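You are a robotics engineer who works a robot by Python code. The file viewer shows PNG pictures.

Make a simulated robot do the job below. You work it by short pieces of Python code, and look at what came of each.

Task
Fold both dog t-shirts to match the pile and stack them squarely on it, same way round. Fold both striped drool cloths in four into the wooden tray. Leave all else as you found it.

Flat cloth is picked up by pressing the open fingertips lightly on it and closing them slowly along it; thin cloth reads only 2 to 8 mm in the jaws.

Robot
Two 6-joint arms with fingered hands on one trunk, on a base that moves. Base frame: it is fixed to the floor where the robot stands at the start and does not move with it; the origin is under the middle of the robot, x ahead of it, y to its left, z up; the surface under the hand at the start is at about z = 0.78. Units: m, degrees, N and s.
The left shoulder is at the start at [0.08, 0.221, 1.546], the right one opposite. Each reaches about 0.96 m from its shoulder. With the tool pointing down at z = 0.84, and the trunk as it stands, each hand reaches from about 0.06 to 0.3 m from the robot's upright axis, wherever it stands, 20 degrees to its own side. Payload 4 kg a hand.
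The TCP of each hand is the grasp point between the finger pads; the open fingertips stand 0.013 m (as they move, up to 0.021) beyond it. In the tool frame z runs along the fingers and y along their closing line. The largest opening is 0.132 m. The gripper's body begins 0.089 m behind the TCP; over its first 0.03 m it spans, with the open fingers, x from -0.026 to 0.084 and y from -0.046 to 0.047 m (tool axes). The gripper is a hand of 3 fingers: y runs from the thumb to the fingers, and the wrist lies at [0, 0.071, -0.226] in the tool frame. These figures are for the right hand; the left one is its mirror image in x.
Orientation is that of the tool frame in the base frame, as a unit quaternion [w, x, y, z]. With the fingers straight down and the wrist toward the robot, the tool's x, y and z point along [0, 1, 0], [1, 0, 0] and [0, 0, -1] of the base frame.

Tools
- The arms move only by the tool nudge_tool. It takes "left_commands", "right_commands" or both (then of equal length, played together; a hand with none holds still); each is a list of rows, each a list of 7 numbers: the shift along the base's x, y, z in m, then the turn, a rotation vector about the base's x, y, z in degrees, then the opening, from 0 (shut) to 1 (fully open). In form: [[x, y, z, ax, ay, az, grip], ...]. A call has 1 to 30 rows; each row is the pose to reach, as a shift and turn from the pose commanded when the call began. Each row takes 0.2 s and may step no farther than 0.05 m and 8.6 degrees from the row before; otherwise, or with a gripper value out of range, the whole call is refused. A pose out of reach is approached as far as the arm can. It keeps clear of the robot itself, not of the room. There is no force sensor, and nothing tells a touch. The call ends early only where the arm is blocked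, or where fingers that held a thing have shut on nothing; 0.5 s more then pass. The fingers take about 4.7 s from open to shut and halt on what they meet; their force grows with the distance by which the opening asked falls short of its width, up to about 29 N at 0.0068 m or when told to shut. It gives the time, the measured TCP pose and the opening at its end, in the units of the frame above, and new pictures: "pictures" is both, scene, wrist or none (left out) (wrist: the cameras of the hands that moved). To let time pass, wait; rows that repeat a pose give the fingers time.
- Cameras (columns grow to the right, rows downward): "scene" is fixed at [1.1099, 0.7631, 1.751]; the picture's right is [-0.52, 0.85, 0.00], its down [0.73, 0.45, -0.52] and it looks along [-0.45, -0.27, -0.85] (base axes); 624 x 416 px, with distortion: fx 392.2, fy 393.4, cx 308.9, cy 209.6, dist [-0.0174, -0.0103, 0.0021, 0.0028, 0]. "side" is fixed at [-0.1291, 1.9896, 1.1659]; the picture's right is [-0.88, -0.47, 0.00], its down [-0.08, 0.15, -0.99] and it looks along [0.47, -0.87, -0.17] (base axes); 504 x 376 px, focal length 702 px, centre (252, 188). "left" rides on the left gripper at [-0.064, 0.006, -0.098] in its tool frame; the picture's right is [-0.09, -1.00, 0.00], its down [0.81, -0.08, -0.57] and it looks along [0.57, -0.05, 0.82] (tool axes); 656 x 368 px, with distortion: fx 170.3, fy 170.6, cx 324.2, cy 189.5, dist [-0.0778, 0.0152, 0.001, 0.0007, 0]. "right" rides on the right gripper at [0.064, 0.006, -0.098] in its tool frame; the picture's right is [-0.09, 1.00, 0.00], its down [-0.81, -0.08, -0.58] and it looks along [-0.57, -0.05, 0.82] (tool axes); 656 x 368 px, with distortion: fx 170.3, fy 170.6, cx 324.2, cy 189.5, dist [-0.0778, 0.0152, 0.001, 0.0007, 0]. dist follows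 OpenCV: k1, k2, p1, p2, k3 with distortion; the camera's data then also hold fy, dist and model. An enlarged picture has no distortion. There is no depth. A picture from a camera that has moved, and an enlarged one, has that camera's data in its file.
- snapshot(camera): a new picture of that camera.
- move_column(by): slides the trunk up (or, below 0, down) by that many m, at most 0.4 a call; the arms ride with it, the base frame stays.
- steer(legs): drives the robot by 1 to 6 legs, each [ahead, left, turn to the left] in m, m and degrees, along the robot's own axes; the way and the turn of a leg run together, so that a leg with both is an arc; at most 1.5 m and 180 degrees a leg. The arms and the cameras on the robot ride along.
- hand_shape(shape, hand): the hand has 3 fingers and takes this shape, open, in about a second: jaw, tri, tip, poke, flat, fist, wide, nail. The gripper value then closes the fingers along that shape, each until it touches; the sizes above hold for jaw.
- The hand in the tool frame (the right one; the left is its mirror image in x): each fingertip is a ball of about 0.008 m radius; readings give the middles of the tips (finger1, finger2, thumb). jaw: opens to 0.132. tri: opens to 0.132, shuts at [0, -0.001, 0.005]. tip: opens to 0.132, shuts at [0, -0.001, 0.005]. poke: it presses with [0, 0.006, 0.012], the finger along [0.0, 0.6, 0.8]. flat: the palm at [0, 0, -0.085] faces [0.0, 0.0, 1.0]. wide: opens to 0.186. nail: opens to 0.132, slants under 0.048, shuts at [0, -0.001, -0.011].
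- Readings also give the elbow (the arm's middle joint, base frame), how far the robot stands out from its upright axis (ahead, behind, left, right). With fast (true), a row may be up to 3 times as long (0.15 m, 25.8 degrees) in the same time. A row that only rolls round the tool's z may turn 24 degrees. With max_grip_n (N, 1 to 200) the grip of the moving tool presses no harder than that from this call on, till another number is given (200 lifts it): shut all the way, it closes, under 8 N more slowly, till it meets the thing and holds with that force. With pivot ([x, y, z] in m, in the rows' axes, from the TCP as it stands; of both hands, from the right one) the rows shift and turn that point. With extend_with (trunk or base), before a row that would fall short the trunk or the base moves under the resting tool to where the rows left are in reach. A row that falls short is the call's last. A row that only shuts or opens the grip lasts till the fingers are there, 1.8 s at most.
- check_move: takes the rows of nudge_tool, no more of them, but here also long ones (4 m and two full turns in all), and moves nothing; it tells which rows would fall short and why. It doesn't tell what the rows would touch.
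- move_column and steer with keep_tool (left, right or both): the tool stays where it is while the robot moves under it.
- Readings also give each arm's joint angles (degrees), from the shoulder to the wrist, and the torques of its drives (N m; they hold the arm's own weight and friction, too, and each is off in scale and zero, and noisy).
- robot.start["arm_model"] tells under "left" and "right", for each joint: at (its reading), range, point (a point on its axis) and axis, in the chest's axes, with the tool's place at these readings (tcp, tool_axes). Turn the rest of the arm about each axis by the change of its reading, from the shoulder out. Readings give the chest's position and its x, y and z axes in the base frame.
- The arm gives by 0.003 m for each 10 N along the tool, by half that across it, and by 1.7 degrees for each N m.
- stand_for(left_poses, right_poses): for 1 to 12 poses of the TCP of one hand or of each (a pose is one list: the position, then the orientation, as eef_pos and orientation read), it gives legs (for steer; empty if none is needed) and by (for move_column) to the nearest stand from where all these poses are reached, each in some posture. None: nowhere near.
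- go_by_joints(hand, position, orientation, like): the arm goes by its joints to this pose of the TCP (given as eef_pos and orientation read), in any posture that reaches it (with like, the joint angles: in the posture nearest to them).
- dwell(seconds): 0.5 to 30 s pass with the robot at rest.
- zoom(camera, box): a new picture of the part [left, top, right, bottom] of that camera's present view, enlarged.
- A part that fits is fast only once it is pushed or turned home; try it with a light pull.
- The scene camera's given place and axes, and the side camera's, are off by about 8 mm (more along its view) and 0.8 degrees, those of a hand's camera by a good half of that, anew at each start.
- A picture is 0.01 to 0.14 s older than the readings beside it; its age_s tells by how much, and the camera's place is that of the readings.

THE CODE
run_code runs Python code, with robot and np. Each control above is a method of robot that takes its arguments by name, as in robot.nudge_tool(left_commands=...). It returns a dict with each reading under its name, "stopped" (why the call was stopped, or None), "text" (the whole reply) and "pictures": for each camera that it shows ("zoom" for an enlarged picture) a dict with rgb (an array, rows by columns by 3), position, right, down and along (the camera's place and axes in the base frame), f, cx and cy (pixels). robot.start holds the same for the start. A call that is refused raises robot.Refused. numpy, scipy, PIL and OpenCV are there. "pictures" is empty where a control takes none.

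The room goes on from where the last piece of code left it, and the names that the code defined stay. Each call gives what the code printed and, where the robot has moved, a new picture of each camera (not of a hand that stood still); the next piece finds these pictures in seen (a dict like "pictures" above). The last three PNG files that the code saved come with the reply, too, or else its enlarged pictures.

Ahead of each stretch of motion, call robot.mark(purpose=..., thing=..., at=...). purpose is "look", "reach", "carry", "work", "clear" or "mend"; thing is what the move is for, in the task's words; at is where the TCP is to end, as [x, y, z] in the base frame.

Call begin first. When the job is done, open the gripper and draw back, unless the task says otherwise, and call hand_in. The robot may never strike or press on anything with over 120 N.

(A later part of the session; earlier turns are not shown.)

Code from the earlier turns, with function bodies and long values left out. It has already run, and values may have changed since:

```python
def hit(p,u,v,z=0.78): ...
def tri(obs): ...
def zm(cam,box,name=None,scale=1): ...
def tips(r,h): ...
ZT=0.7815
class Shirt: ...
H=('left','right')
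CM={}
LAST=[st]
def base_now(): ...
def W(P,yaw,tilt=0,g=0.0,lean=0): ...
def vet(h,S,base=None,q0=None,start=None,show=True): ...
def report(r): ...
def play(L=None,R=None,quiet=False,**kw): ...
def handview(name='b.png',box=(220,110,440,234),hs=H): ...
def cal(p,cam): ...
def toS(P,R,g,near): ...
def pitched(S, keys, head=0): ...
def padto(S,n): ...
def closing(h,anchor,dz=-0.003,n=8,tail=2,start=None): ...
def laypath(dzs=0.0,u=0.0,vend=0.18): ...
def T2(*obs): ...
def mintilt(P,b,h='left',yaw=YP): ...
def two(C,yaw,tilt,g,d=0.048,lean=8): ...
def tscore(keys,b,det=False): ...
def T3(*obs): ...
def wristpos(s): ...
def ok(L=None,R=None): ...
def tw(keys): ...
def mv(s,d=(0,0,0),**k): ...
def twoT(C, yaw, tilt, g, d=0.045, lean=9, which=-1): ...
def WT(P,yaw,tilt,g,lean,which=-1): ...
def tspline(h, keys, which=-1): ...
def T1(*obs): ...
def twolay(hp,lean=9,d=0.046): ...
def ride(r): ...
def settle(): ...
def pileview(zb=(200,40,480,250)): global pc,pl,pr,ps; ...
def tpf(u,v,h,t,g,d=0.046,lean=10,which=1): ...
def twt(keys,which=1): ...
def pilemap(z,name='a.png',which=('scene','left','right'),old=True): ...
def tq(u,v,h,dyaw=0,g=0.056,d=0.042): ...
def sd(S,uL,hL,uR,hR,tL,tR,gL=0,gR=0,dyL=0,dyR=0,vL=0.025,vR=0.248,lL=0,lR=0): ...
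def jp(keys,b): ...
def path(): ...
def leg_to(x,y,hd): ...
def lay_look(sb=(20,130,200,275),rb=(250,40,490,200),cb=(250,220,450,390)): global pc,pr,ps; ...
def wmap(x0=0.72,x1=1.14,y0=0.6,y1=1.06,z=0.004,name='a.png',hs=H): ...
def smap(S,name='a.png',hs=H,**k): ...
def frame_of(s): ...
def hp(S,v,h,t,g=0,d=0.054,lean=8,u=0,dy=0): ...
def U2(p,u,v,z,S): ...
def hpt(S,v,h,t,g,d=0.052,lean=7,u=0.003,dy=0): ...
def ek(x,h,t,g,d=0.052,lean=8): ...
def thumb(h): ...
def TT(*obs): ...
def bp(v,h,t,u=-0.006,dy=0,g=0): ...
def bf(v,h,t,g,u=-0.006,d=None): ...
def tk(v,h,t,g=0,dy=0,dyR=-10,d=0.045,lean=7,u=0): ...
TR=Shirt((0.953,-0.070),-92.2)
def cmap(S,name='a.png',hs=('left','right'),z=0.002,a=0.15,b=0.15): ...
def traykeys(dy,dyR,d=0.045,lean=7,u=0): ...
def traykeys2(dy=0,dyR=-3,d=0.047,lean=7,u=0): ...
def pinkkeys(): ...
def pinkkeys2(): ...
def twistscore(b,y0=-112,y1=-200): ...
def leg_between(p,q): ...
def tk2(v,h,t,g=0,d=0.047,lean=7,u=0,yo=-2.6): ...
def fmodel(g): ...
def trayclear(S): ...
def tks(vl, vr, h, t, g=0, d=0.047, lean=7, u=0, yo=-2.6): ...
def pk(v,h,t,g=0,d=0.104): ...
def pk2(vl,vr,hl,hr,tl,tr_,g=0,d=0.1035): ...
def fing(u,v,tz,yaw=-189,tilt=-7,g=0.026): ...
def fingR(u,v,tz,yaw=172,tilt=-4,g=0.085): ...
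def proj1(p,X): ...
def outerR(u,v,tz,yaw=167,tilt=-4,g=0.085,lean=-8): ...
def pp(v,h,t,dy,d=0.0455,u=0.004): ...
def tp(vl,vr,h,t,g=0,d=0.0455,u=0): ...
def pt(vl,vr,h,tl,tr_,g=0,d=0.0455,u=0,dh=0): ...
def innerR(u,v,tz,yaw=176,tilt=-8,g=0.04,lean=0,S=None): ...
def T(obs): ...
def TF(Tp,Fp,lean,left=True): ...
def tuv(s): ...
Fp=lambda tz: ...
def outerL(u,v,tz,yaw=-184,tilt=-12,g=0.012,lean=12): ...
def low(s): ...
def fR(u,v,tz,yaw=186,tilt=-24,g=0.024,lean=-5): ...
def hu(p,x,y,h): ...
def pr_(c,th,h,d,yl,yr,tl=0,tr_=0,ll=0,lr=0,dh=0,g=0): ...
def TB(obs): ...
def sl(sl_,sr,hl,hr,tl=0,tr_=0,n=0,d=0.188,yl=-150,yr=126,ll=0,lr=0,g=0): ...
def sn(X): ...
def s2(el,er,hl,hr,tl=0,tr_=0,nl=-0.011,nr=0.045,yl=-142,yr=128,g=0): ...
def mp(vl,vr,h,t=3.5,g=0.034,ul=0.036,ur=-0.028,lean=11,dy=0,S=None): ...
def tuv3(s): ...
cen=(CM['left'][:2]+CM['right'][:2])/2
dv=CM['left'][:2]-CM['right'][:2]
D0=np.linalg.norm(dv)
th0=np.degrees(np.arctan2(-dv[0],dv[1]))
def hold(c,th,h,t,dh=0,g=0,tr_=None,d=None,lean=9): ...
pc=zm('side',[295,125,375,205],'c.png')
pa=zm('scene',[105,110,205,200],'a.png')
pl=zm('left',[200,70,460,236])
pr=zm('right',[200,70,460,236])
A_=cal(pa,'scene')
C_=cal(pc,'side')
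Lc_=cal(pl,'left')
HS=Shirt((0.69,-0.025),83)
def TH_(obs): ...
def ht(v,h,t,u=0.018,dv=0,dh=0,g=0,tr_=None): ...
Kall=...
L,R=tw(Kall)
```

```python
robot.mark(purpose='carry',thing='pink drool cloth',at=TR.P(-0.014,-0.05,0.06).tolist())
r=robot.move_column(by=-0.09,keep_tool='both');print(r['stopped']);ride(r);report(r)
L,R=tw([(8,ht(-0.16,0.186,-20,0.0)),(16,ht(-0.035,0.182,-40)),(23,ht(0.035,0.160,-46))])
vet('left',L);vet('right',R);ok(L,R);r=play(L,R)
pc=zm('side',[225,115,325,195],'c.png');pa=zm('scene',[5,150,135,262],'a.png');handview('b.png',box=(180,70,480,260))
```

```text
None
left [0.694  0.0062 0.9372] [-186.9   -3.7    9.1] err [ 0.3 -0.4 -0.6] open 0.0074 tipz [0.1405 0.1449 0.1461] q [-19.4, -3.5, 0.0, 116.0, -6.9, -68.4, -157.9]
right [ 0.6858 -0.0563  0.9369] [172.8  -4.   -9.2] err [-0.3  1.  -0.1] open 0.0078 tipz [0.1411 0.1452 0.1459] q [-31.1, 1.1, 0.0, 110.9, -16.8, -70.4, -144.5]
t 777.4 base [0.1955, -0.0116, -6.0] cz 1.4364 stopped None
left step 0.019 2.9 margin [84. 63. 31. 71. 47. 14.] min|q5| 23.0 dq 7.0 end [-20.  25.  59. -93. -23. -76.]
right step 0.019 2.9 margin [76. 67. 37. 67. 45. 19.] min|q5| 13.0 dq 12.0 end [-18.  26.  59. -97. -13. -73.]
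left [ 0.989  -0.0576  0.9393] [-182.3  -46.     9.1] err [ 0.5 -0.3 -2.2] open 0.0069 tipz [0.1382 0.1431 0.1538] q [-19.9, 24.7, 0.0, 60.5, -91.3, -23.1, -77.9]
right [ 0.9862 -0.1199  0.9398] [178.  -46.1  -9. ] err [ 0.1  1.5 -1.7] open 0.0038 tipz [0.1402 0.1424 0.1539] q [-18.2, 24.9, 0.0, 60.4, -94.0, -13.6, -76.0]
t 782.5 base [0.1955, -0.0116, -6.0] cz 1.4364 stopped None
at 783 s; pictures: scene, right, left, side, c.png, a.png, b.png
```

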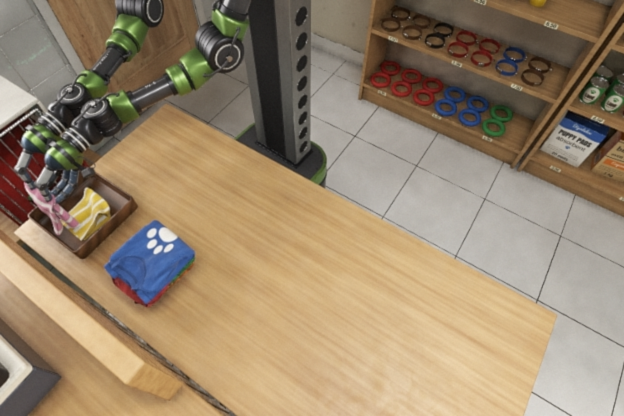

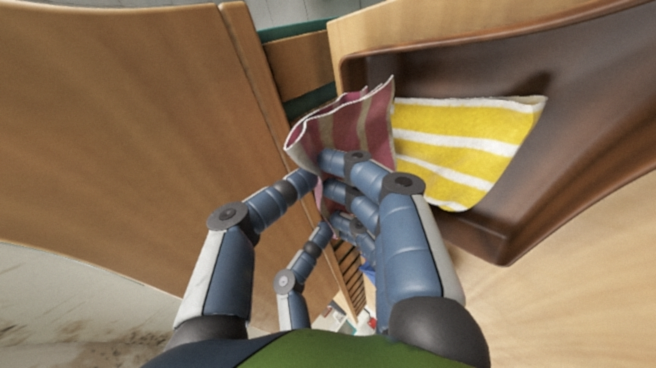

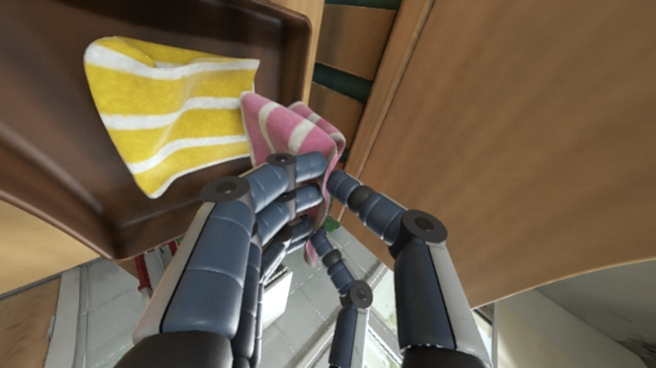

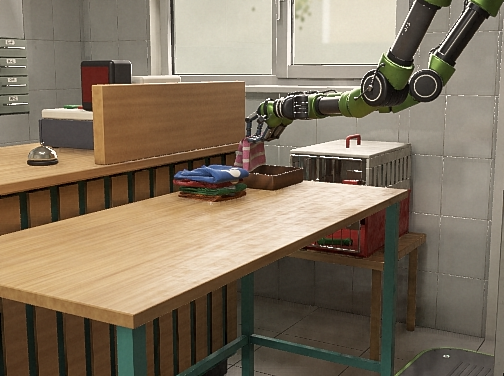

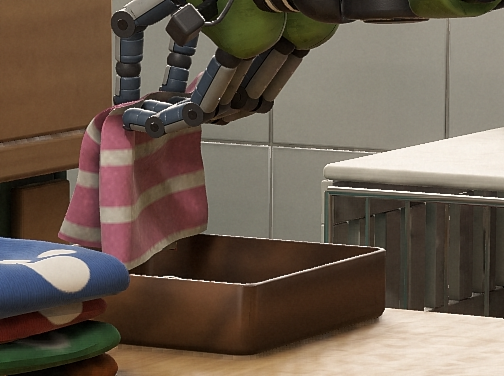

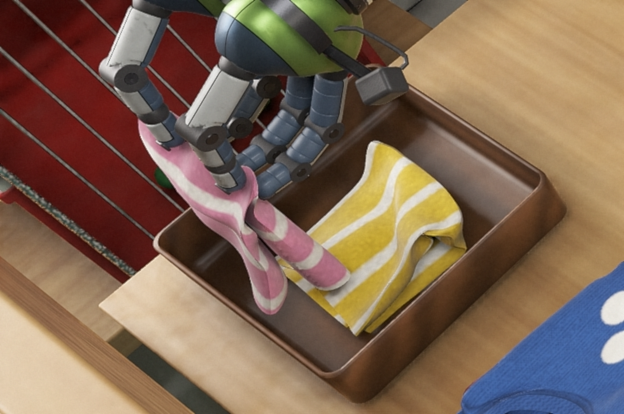

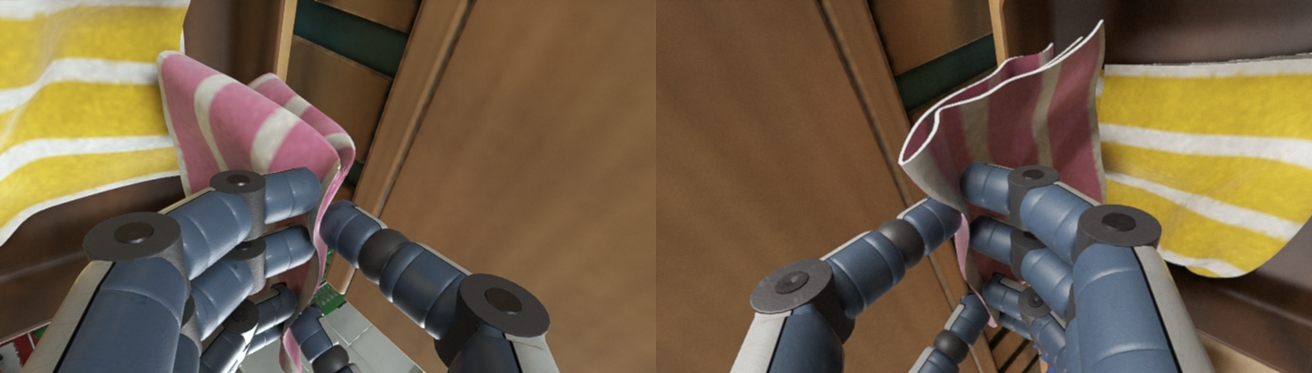

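```python
pl=zm('left',[180,70,480,260]);pr=zm('right',[180,70,480,260])
A_=cal(pa,'scene');C_=cal(pc,'side');Lc_=cal(pl,'left');Rc_=cal(pr,'right')
def TT(obs):
    X,e=tri(obs);return np.r_[TR.uv(X),X[2]-ZT].round(4),np.round(e,4)
print('near crease end',TT([(A_,347,277),(Lc_,160,53)]))
print('far crease end',TT([(A_,268,313),(Lc_,270,73),(C_,60,236)]))
print('near open corner',TT([(Rc_,446,19),(C_,207,230)]))
print('yellow far-left top',TT([(A_,358,335),(Lc_,190,-10)]))
for h in H: print(h,TR.uv(CM[h][:3]),[np.r_[TR.uv(t),t[2]-ZT].round(4) for t in tips(LAST[0],h)])
zm('right',[270,70,410,200],'a.png');zm('side',[228,135,278,178],'b.png')
```

```text
near crease end (array([-0.0333,  0.0385,  0.0364]), array([0.0006, 0.0006]))
far crease end (array([-0.0298,  0.0906,  0.0595]), array([0.0014, 0.0013, 0.0012]))
near open corner (array([0.088 , 0.0376, 0.0557]), array([0.0023, 0.0023]))
yellow far-left top (array([-0.0586,  0.066 ,  0.0137]), array([0.0015, 0.0015]))
left [-0.01406244  0.035     ] [array([-0.0241,  0.0327,  0.1462]), array([-0.0004,  0.033 ,  0.1511]), array([-0.0143,  0.0424,  0.1618])]
right [0.05006244 0.035     ] [array([0.059 , 0.034 , 0.1482]), array([0.0355, 0.0323, 0.1504]), array([0.0497, 0.043 , 0.1619])]
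at 783 s; pictures: a.png, b.png
```

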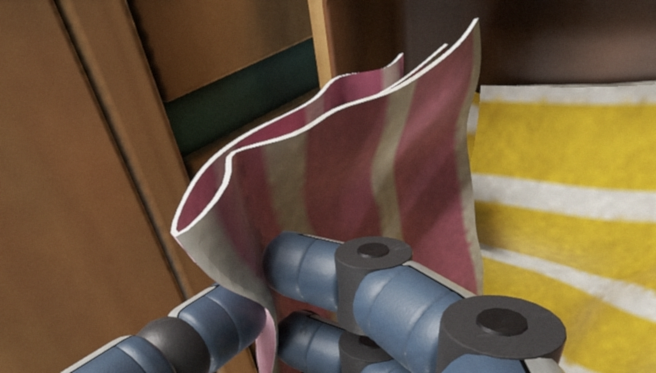

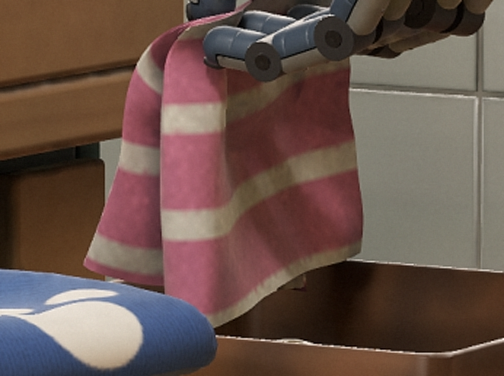

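```python
a,b=ht(0.040,0.143,-46,u=0.022,dv=-0.004,dh=0.009,tr_=-35)
print(TR.uv(a[:3]),TR.uv(b[:3]),a[2]-ZT,b[2]-ZT,a[3],b[3])
L,R=tw([(7,(a,b))]);vet('left',L);vet('right',R);ok(L,R);r=play(L,R)
pc=zm('side',[225,125,305,190],'c.png');pa=zm('scene',[15,165,125,255],'a.png');handview('b.png',box=(180,40,480,230))
pl=zm('left',[180,40,480,230]);pr=zm('right',[180,40,480,230])
```

```text
[-0.01   0.038] [0.054 0.042] 0.14749999999999996 0.13850000000000007 -178.5473312500054 181.4526687499946
left step 0.003 0.8 margin [86. 91. 51. 65. 86. 96.] min|q5| 23.0 dq 2.0 end [-21.  28.  53. -99. -29. -69.]
right step 0.005 2.6 margin [ 89.  92.  51.  67. 102.  32.] min|q5| 10.0 dq 16.0 end [ -15.   31.   53.  -30.  -10. -140.]
left [ 0.9919 -0.0624  0.927 ] [-178.8  -45.9    8.9] err [ 0.5 -0.9 -2. ] open 0.0054 tipz [0.1273 0.1307 0.1415] q [-21.5, 27.3, 0.0, 54.5, -97.3, -28.3, -70.7]
right [ 0.9927 -0.1239  0.919 ] [181.4 -35.1  -9.3] err [-0.2  1.7 -1. ] open 0.0038 tipz [0.1197 0.1223 0.1316] q [-15.2, 29.7, 0.0, 55.5, -27.6, -10.9, -142.0]
t 784.7 base [0.1955, -0.0116, -6.0] cz 1.4364 stopped None
at 785 s; pictures: scene, right, left, side, c.png, a.png, b.png
```

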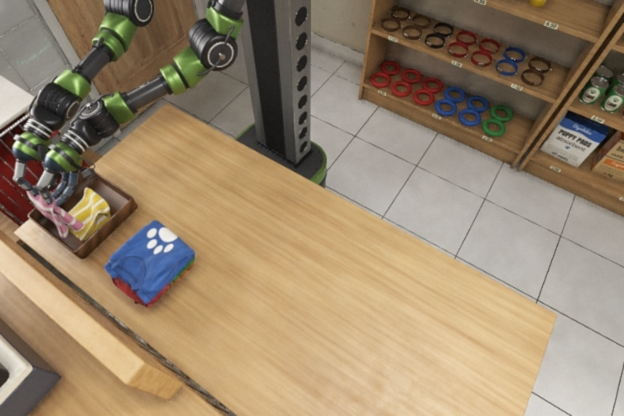

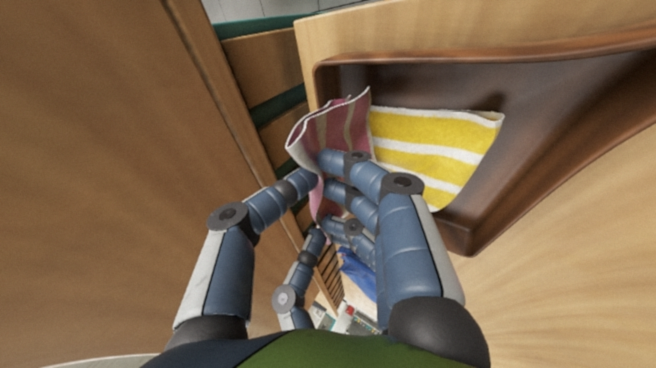

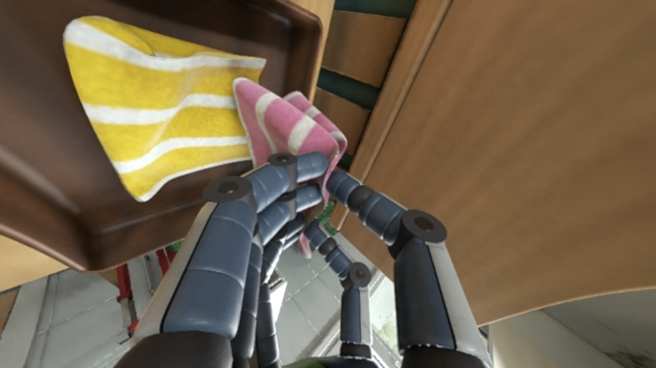

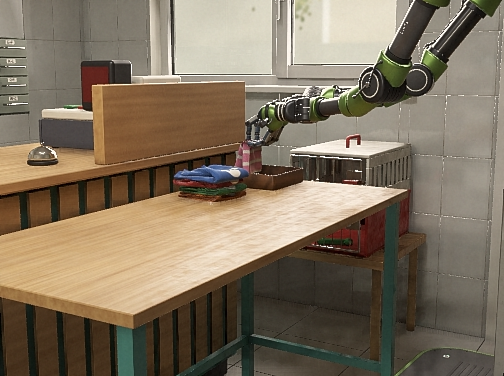

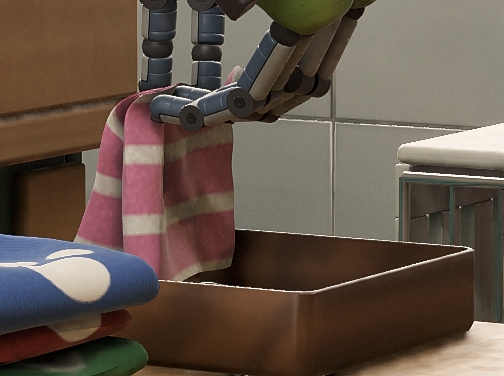

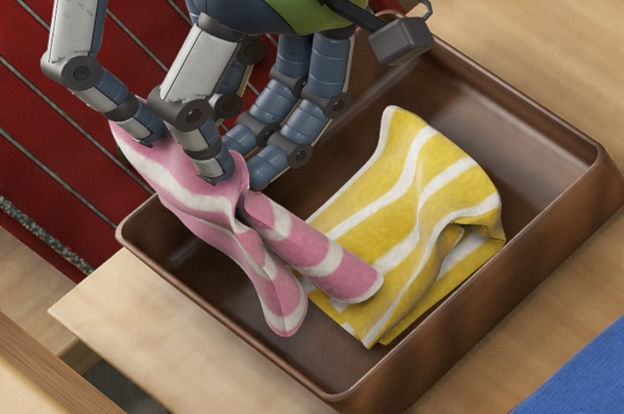

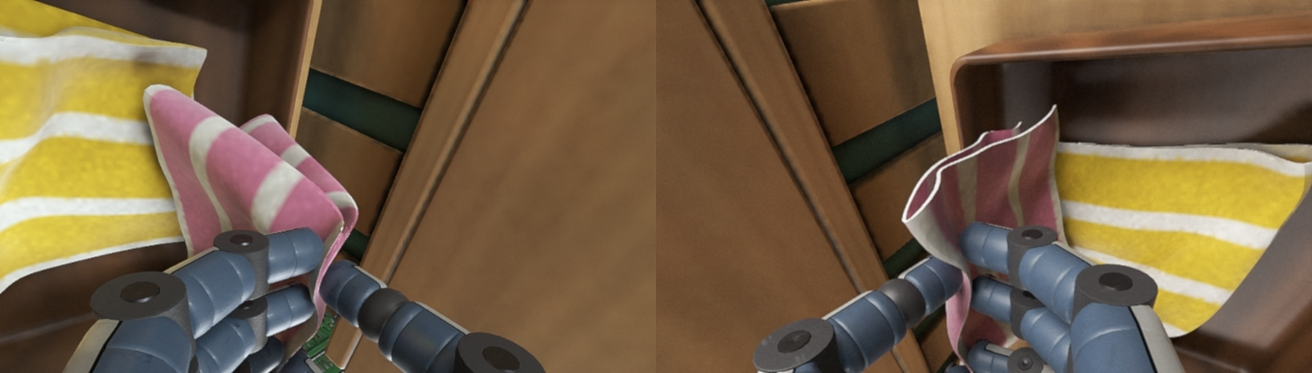

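```python
A_=cal(pa,'scene');C_=cal(pc,'side');Lc_=cal(pl,'left');Rc_=cal(pr,'right')
print('near crease end',TT([(A_,380,283),(Lc_,146,89)]))
print('far crease end',TT([(A_,288,335),(Lc_,268,115)]))
print('near open corner',TT([(Rc_,400,105),(C_,232,266)]))
print('yellow far-left',TT([(A_,368,348),(Lc_,207,51)]))
# yellow top height along its white stripes
print('y stripe2 far',TT([(A_,316,282),(Lc_,150,128)]))
```

```text
near crease end (array([-0.0395,  0.0332,  0.0254]), array([0.0006, 0.0006]))
far crease end (array([-0.0389,  0.0883,  0.0452]), array([0.0003, 0.0003]))
near open corner (array([0.0819, 0.0504, 0.031 ]), array([0.003, 0.003]))
yellow far-left (array([-0.0592,  0.067 ,  0.0157]), array([0.0013, 0.0013]))
y stripe2 far (array([-0.0133,  0.046 ,  0.0199]), array([0.0123, 0.0123]))
at 785 s; pictures: none, as the robot has not moved
```

```python
def h2(vl,hl,vr,hr,tl=-46,tr_=-35,u=0.02,g=0):
    dh=hl-hr;dv=vl-vr;d=np.sqrt(D0**2-0.6*dh**2)
    th=-2.2+np.degrees(np.arcsin(-dv/d))
    return hold(TR.P(u,(vl+vr)/2,0),th,(hl+hr)/2,tl,dh,g,tr_,d=d)
K=[(4,h2(0.047,0.143,0.047,0.125,u=0.024)),(10,h2(0.018,0.139,0.018,0.117,u=0.022)),(16,h2(-0.012,0.126,-0.010,0.105,u=0.017))]
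L,R=tw(K);vet('left',L);vet('right',R);print(trayclear(L).min(0),trayclear(R).min(0));ok(L,R);r=play(L,R)
pc=zm('side',[225,125,305,190],'c.png');pa=zm('scene',[15,165,125,255],'a.png');handview('b.png',box=(180,40,480,230))
pl=zm('left',[180,40,480,230]);pr=zm('right',[180,40,480,230])
```

```text
left step 0.007 1.2 margin [ 84.  85.  48.  59.  86. 101.] min|q5| 24.0 dq 2.0 end [-23.  19.  63. -97. -28. -71.]
right step 0.007 1.2 margin [ 90.  88.  46. 102. 102.  32.] min|q5| 10.0 dq 11.0 end [ -17.   22.   62.  -47.  -12. -122.]
[0.06264126 0.09518049] [0.04794195 0.07874548]
left [ 0.9422 -0.0563  0.905 ] [-180.6  -45.7    9. ] err [ 0.7 -0.7 -2.5] open 0.0053 tipz [0.1053 0.1078 0.1195] q [-22.8, 18.6, 0.0, 64.1, -95.2, -27.7, -73.0]
right [ 0.9416 -0.1157  0.8866] [179.5 -35.1  -9.2] err [0.4 1.9 0.1] open 0.0037 tipz [0.0863 0.0901 0.0992] q [-17.8, 21.3, 0.0, 63.2, -46.1, -13.3, -122.7]
t 788.8 base [0.1955, -0.0116, -6.0] cz 1.4364 stopped None
at 789 s; pictures: scene, right, left, side, c.png, a.png, b.png
```

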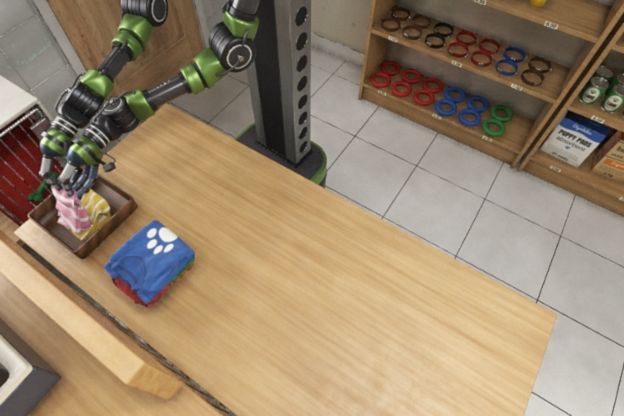

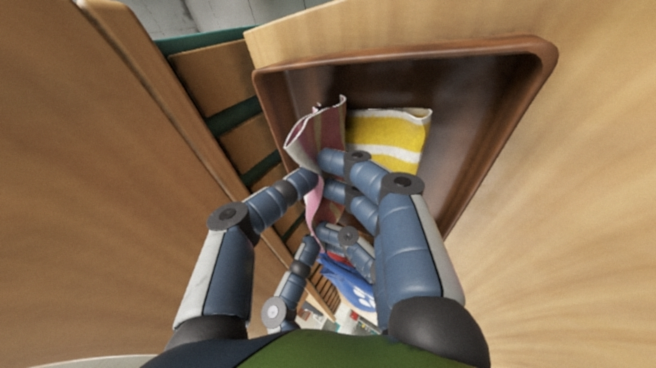

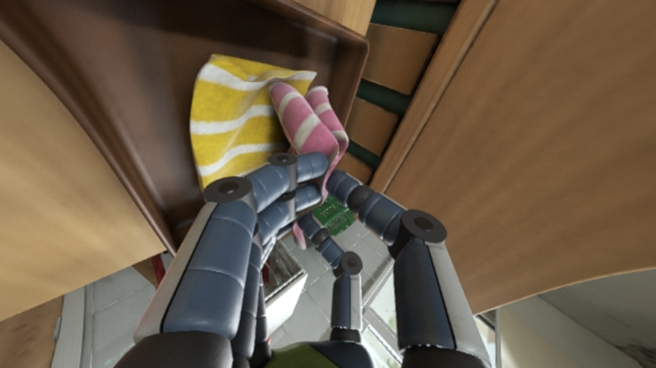

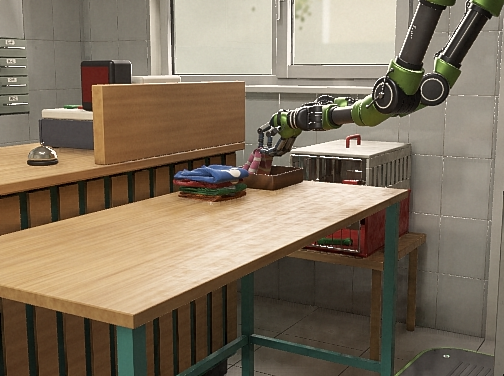

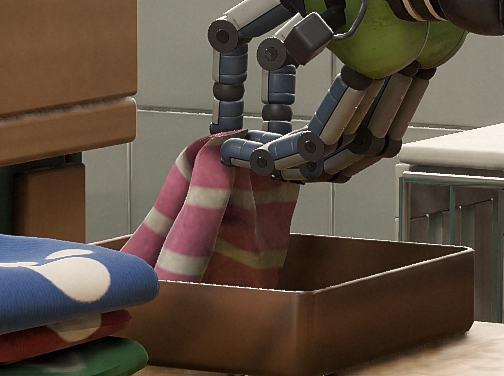

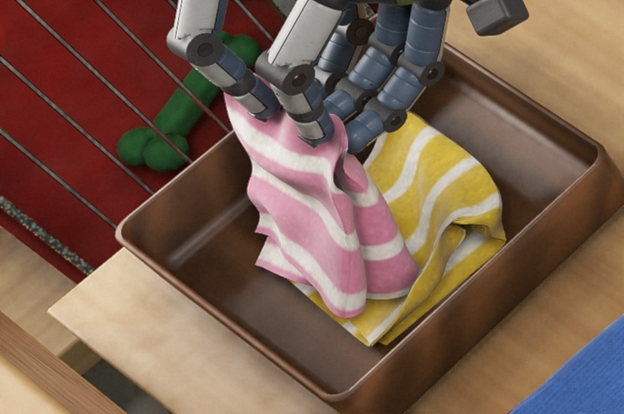

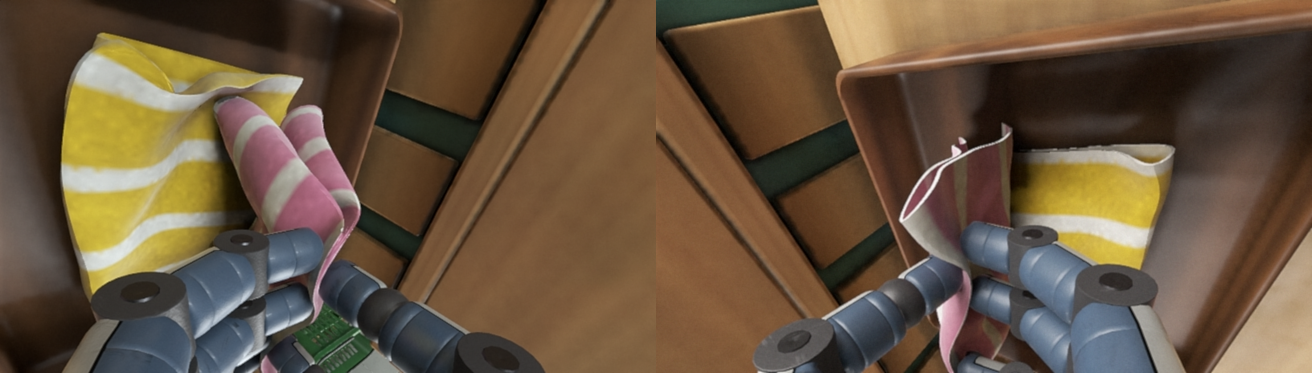

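```python
A_=cal(pa,'scene');C_=cal(pc,'side');Lc_=cal(pl,'left');Rc_=cal(pr,'right')
print('near crease end',TT([(A_,417,275),(Lc_,222,98)]))
print('far crease end',TT([(A_,352,317),(Lc_,312,107)]))
print('yellow far-left',TT([(A_,368,346),(Lc_,302,80)]))
print('open corners by floor hit',[np.round(TR.uv(hit(Rc_,x,y,ZT+0.007)),4) for x,y in ((348,123),(305,138),(297,146))],[np.round(TR.uv(hit(A_,x,y,ZT+0.008)),4) for x,y in ((256,265),(255,232))])
zm('right',[275,75,375,175],'a.png');zm('scene',[48,185,108,240],'b.png');zm('left',[230,55,370,175],'c.png')
```

```text
near crease end (array([-0.0449,  0.016 ,  0.0149]), array([0.0006, 0.0006]))
far crease end (array([-0.0501,  0.0594,  0.0346]), array([0.0012, 0.0012]))
yellow far-left (array([-0.0593,  0.0657,  0.0168]), array([0.0009, 0.0009]))
open corners by floor hit [array([0.0684, 0.027 ]), array([0.0596, 0.0586]), array([0.0545, 0.0663])] [array([0.0499, 0.0659]), array([0.0703, 0.051 ])]
at 789 s; pictures: a.png, b.png, c.png
```

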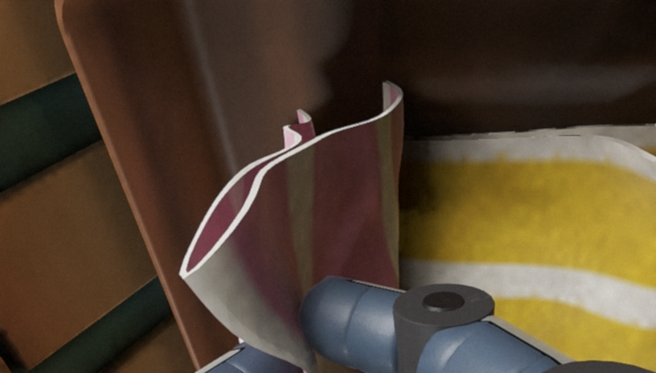

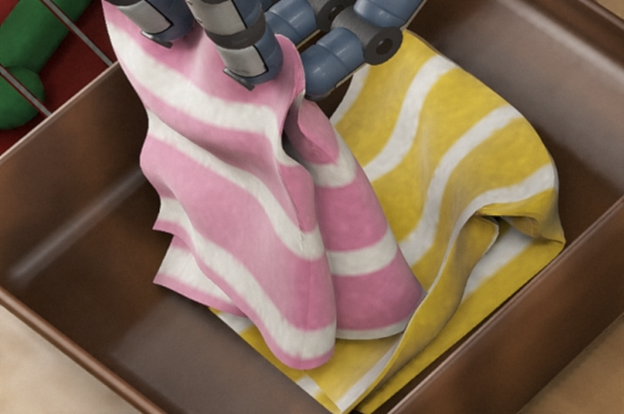

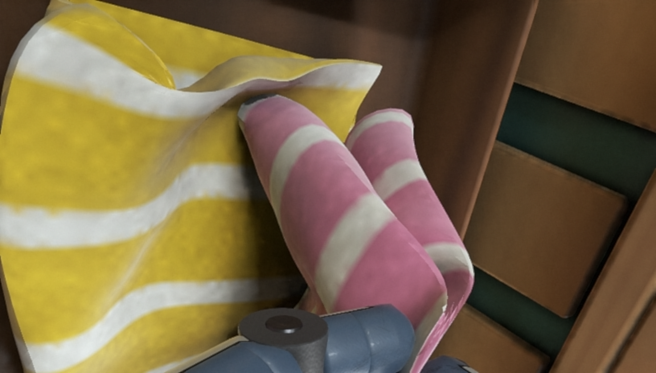

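```python
K=[(5,h2(0.012,0.150,0.012,0.134,u=0.022)),(11,h2(0.058,0.149,0.056,0.134,u=0.026)),(15,h2(0.061,0.135,0.058,0.121,u=0.026))]
L,R=tw(K);vet('left',L);vet('right',R);print(trayclear(L).min(0),trayclear(R).min(0));ok(L,R)
robot.mark(purpose='mend',thing='pink drool cloth: set its ends farther in',at=L[-1][:3].tolist())
r=play(L,R)
pc=zm('side',[225,125,305,190],'c.png');pa=zm('scene',[15,165,125,255],'a.png');handview('b.png',box=(180,40,480,230))
pl=zm('left',[180,40,480,230]);pr=zm('right',[180,40,480,230])
```

```text
left step 0.01 0.5 margin [84. 85. 41. 46. 87. 95.] min|q5| 21.0 dq 4.0 end [ -18.   33.   43. -118.  -22.  -50.]
right step 0.01 0.5 margin [90. 88. 39. 84. 99. 44.] min|q5| 12.0 dq 6.0 end [-16.  36.  41. -80. -13. -87.]
[0.06558887 0.09767649] [0.04977817 0.08176148]
left [ 1.0154 -0.0676  0.9142] [-184.9  -45.9    8.7] err [ 1.2 -0.8 -2.3] open 0.0054 tipz [0.1145 0.1169 0.1287] q [-18.8, 32.0, 0.0, 44.5, -115.2, -21.3, -53.1]
right [ 1.0094 -0.1278  0.901 ] [175.4 -35.1  -9.2] err [ 0.7  1.9 -1.5] open 0.0037 tipz [0.1017 0.1045 0.1136] q [-16.6, 34.9, 0.0, 43.5, -75.2, -12.7, -92.5]
t 792.4 base [0.1955, -0.0116, -6.0] cz 1.4364 stopped None
at 793 s; pictures: scene, right, left, side, c.png, a.png, b.png
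```

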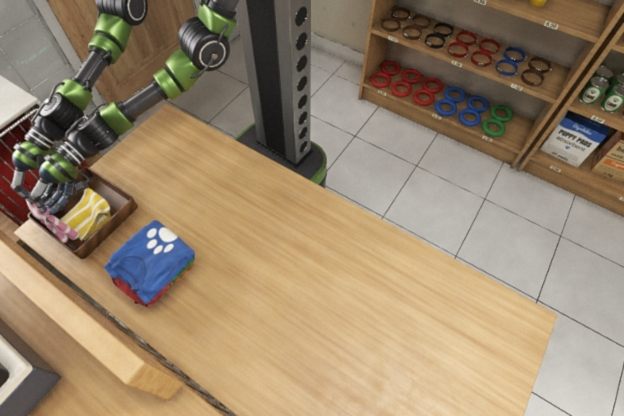

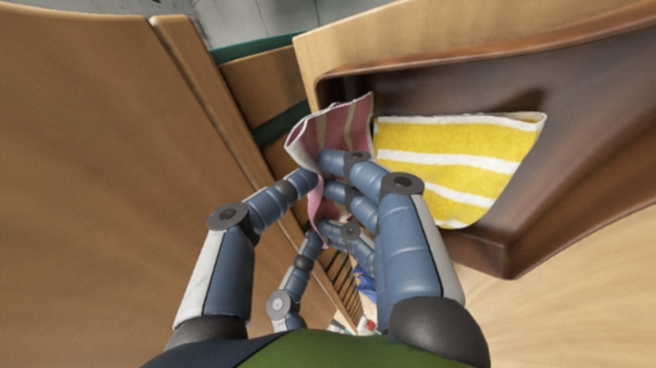

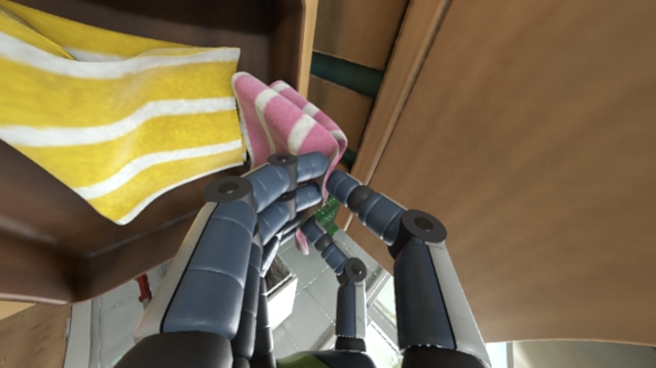

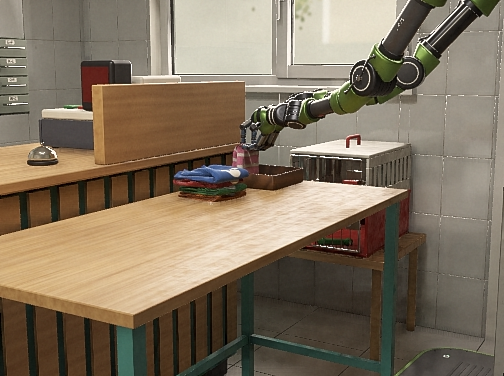

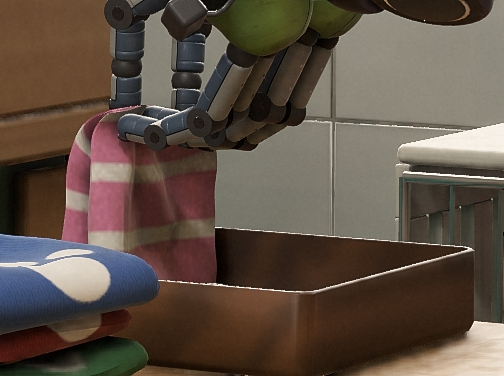

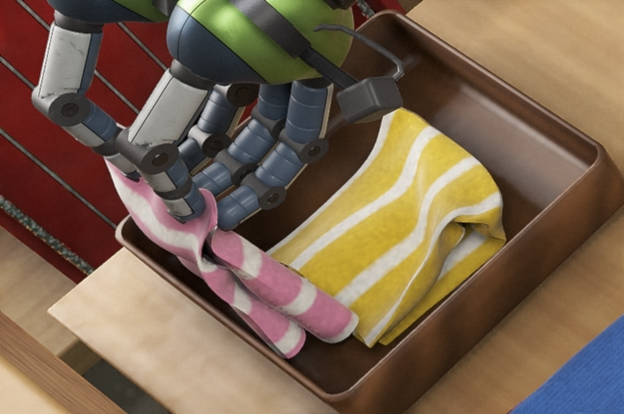

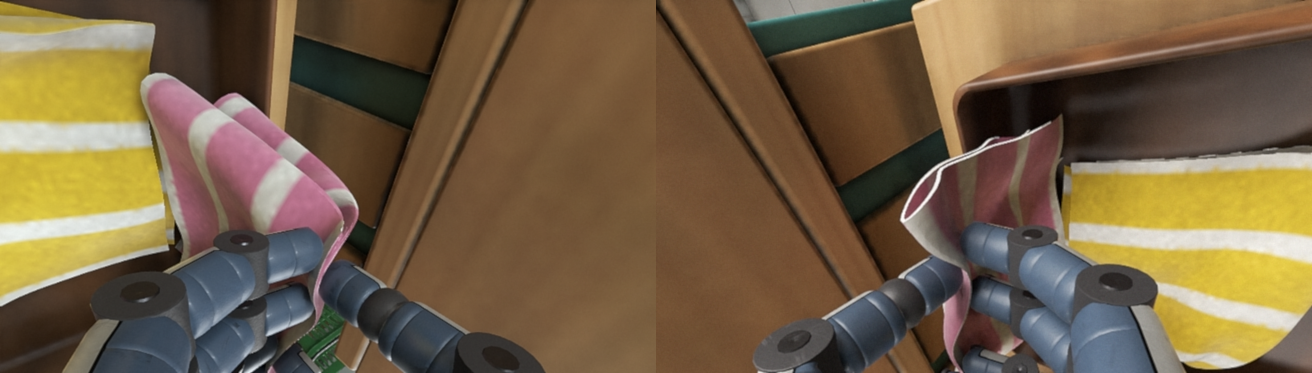

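```python
A_=cal(pa,'scene');C_=cal(pc,'side');Lc_=cal(pl,'left');Rc_=cal(pr,'right')
print('near crease end',TT([(A_,355,328),(Lc_,148,78)]))
print('far crease end',TT([(A_,292,357),(Lc_,232,95)]))
print('yellow far-left',TT([(A_,368,346),(Lc_,155,24)]))
K=[(6,h2(0.034,0.130,0.032,0.112,u=0.024)),(12,h2(0.004,0.116,0.003,0.099,u=0.020))]
L,R=tw(K);vet('left',L);vet('right',R);print(trayclear(L).min(0),trayclear(R).min(0));ok(L,R)
robot.mark(purpose='carry',thing='pink drool cloth',at=TR.P(-0.016,-0.045,0.055).tolist())
r=play(L,R)
pc=zm('side',[225,125,305,190],'c.png');pa=zm('scene',[15,165,125,255],'a.png');handview('b.png',box=(180,40,480,230))
pl=zm('left',[180,40,480,230]);pr=zm('right',[180,40,480,230])
```

```text
near crease end (array([-0.0405,  0.0614,  0.0127]), array([0.0001, 0.0001]))
far crease end (array([-0.0375,  0.0957,  0.0273]), array([0.0002, 0.0002]))
yellow far-left (array([-0.0604,  0.0657,  0.0174]), array([0.0004, 0.0004]))
left step 0.007 0.2 margin [ 86.  88.  41.  46.  91. 110.] min|q5| 22.0 dq 2.0 end [ -21.   22.   57. -106.  -24.  -62.]
right step 0.007 0.2 margin [ 89.  88.  39.  84. 102.  68.] min|q5| 13.0 dq 3.0 end [ -18.   25.   56.  -64.  -13. -104.]
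[0.064299   0.08518049] [0.0423733  0.07274548]
left [ 0.9582 -0.0598  0.895 ] [-183.2  -46.     9.1] err [ 0.8 -1.  -2.5] open 0.0054 tipz [0.0952 0.0978 0.1095] q [-21.3, 21.4, 0.0, 58.0, -104.7, -24.3, -63.2]
right [ 0.9546 -0.12    0.8799] [177.  -35.3  -9.5] err [ 0.6  1.5 -0.6] open 0.0037 tipz [0.0805 0.0834 0.0925] q [-17.8, 24.0, 0.0, 57.7, -61.8, -13.5, -106.1]
t 795.6 base [0.1955, -0.0116, -6.0] cz 1.4364 stopped None
at 796 s; pictures: scene, right, left, side, c.png, a.png, b.png
```

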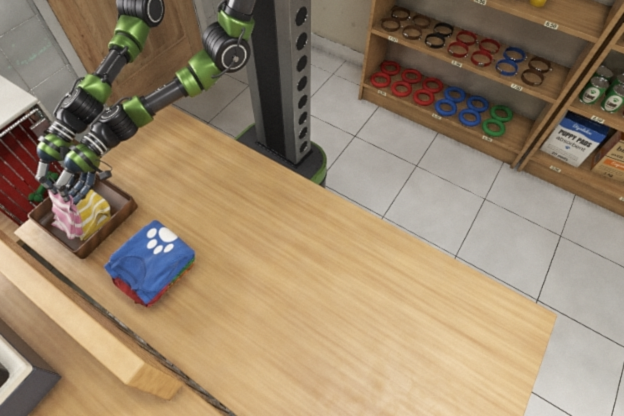

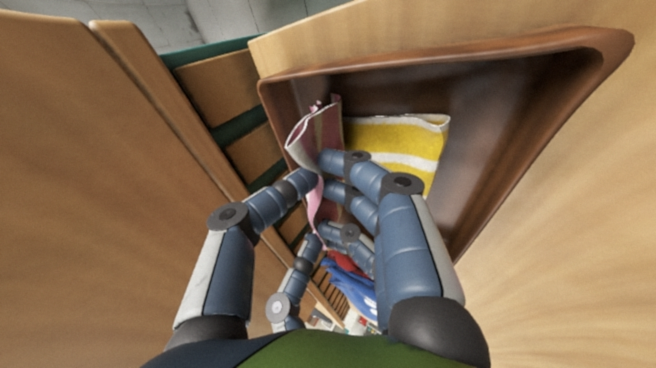

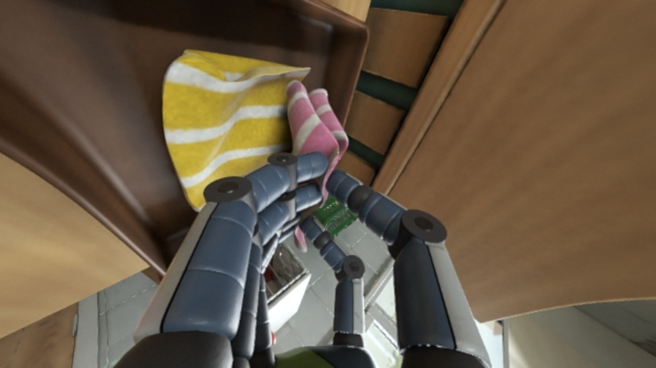

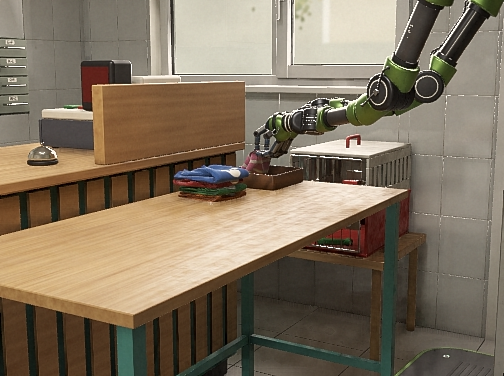

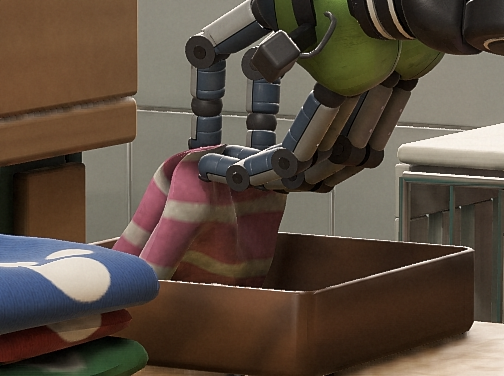

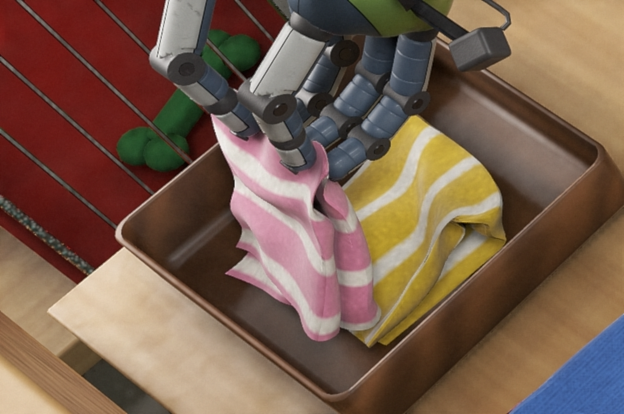

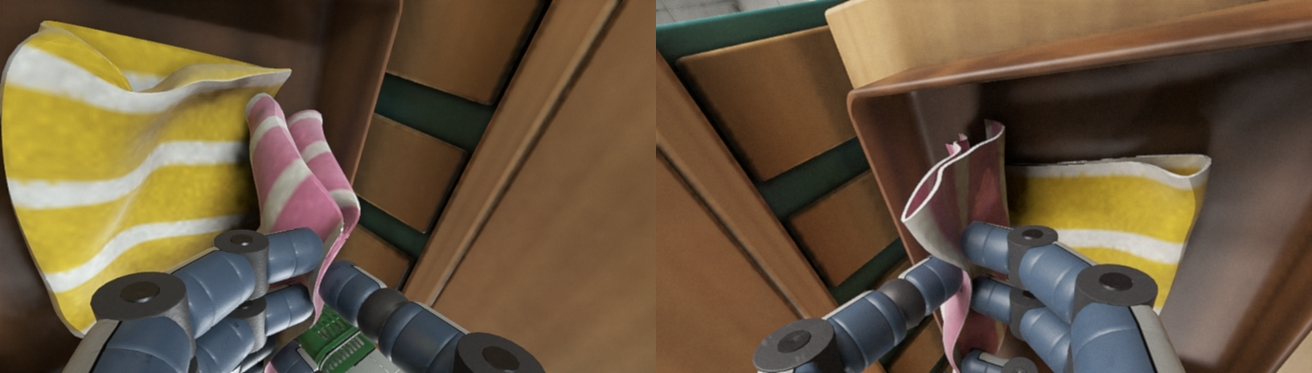

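```python
K=[(7,h2(-0.024,0.096,-0.024,0.082,u=0.017)),(14,h2(-0.044,0.076,-0.042,0.068,tl=-36,tr_=-31,u=0.015)),(21,h2(-0.051,0.063,-0.049,0.057,tl=-19,tr_=-16,u=0.014))]
L,R=tw(K);vet('left',L);vet('right',R);print(trayclear(L)[:,0].round(3),trayclear(R)[:,0].round(3))
assert min(trayclear(L)[:,0].min(),trayclear(R)[:,0].min())>0.002
ok(L,R)
r=play(L,R)
cmap(TR,'c.png',hs=('scene','left','right'),z=0.015,a=0.12,b=0.12);pa=zm('scene',[35,175,125,250],'a.png');handview('b.png',box=(200,70,480,230))
pl=zm('left',[200,70,480,230]);pr=zm('right',[200,70,480,230])
```

```text
left step 0.007 3.2 margin [84. 83. 55. 57. 84. 43.] min|q5| 24.0 dq 9.0 end [ -19.   22.   62.  -34.  -31. -129.]
right step 0.006 3.0 margin [89. 85. 54. 98. 89. 14.] min|q5| 12.0 dq 8.0 end [ -17.   25.   58.   -9.  -26. -158.]
[0.063 0.059 0.054 0.048 0.042 0.036 0.031 0.027 0.023 0.02  0.017 0.015
 0.013 0.012 0.011 0.009 0.009 0.008 0.008 0.007 0.007] [0.042 0.041 0.04  0.039 0.037 0.031 0.027 0.024 0.02  0.018 0.015 0.013
 0.011 0.009 0.008 0.007 0.007 0.006 0.006 0.006 0.006]
left [ 0.9032 -0.0504  0.8428] [-180.5  -19.3    9. ] err [ 0.5 -0.3 -1.7] open 0.0037 tipz [0.0443 0.048  0.0532] q [-19.4, 21.3, 0.0, 63.4, -34.3, -30.9, -129.1]
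right [ 0.9023 -0.1129  0.8375] [179.6 -16.5  -9. ] err [ 0.   1.1 -1. ] open 0.0038 tipz [0.0385 0.0428 0.0473] q [-16.8, 24.1, 0.0, 59.4, -9.8, -26.9, -157.7]
t 800.7 base [0.1955, -0.0116, -6.0] cz 1.4364 stopped None
at 801 s; pictures: scene, right, left, side, c.png, a.png, b.png
```

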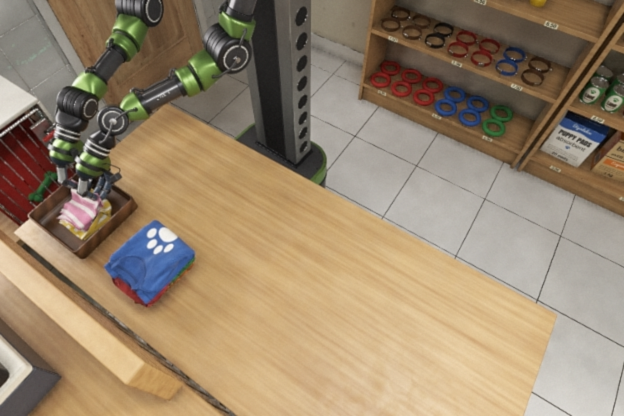

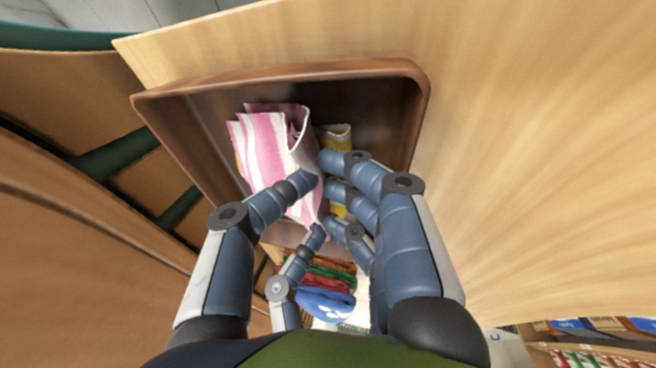

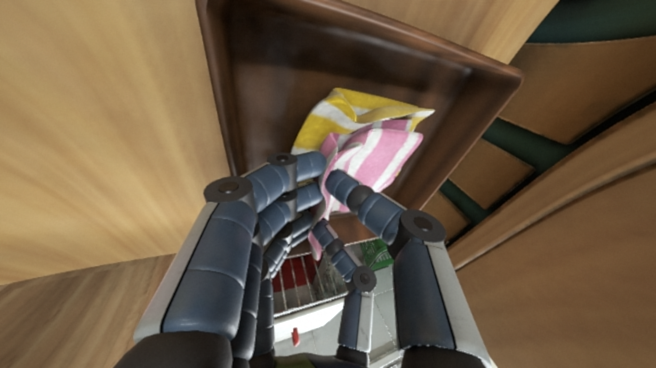

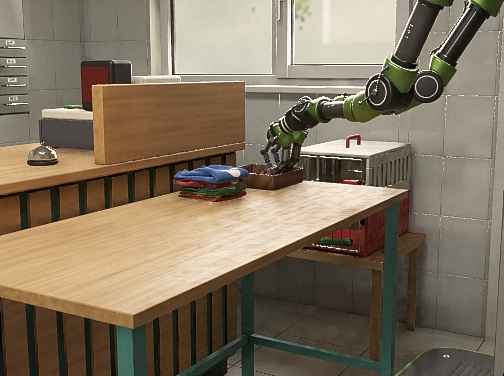

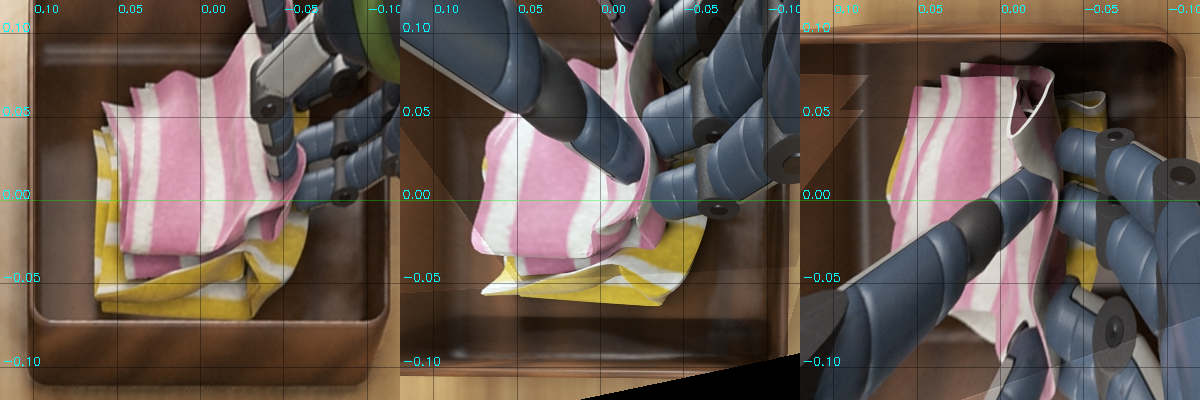

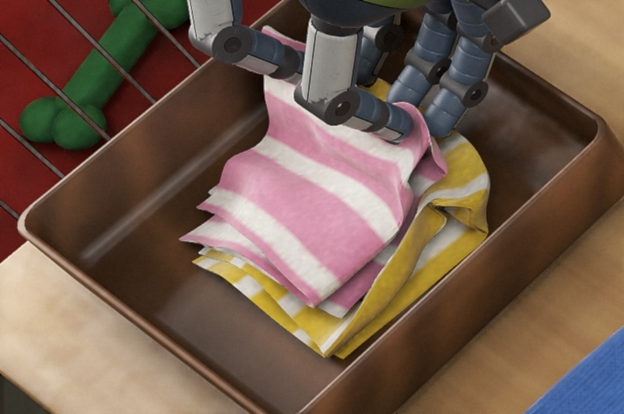

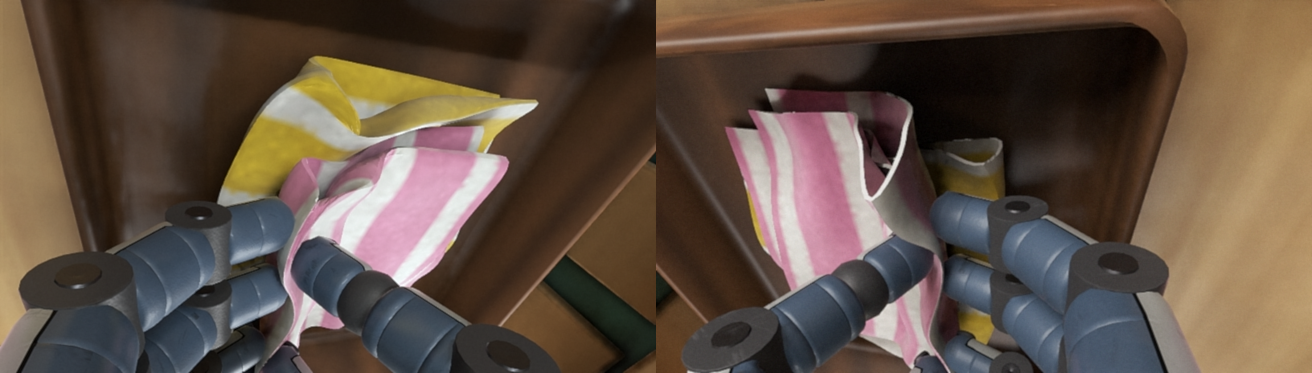

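```python
S={}
for h in H:
    s=CM[h];Tb=thumb(h);dz=-0.010 if h=='left' else -0.011
    S[h]=tspline(h,[(4,W(Tb+[0,0,dz],s[3],-5,0.0,s[5])),(9,W(Tb+[0.001,0,dz-0.001],s[3],8,0.022,s[5])),(13,W(Tb+[-0.007,0,dz-0.003],s[3],16,0.026,s[5])),(18,W(Tb+[-0.016,0,0.035],s[3],4,0.034,s[5]))])
    print(TR.uv(Tb),Tb[2]-ZT);vet(h,S[h]);print(trayclear(S[h])[:,0].round(3))
```

```text
[-0.01810831 -0.04166061] 0.06199774820518211
left step 0.014 4.6 margin [ 88.  76.  21. 130.  58.  14.] min|q5| 31.0 dq 12.0 end [ -16.   29.   64.   -7.  -57. -153.]
[0.007 0.007 0.008 0.009 0.009 0.006 0.003 0.003 0.004 0.005 0.005 0.005
 0.004 0.005 0.014 0.026 0.036 0.04 ]
[ 0.04542528 -0.03973932] 0.0555163644445138
right UNREACHABLE 0.014 3.6
[ 0.006  0.006  0.006  0.007  0.007  0.005  0.002 -0.001 -0.001  0.
  0.001  0.    -0.001  0.001  0.008  0.019  0.029  0.033]
at 801 s; pictures: none, as the robot has not moved
```

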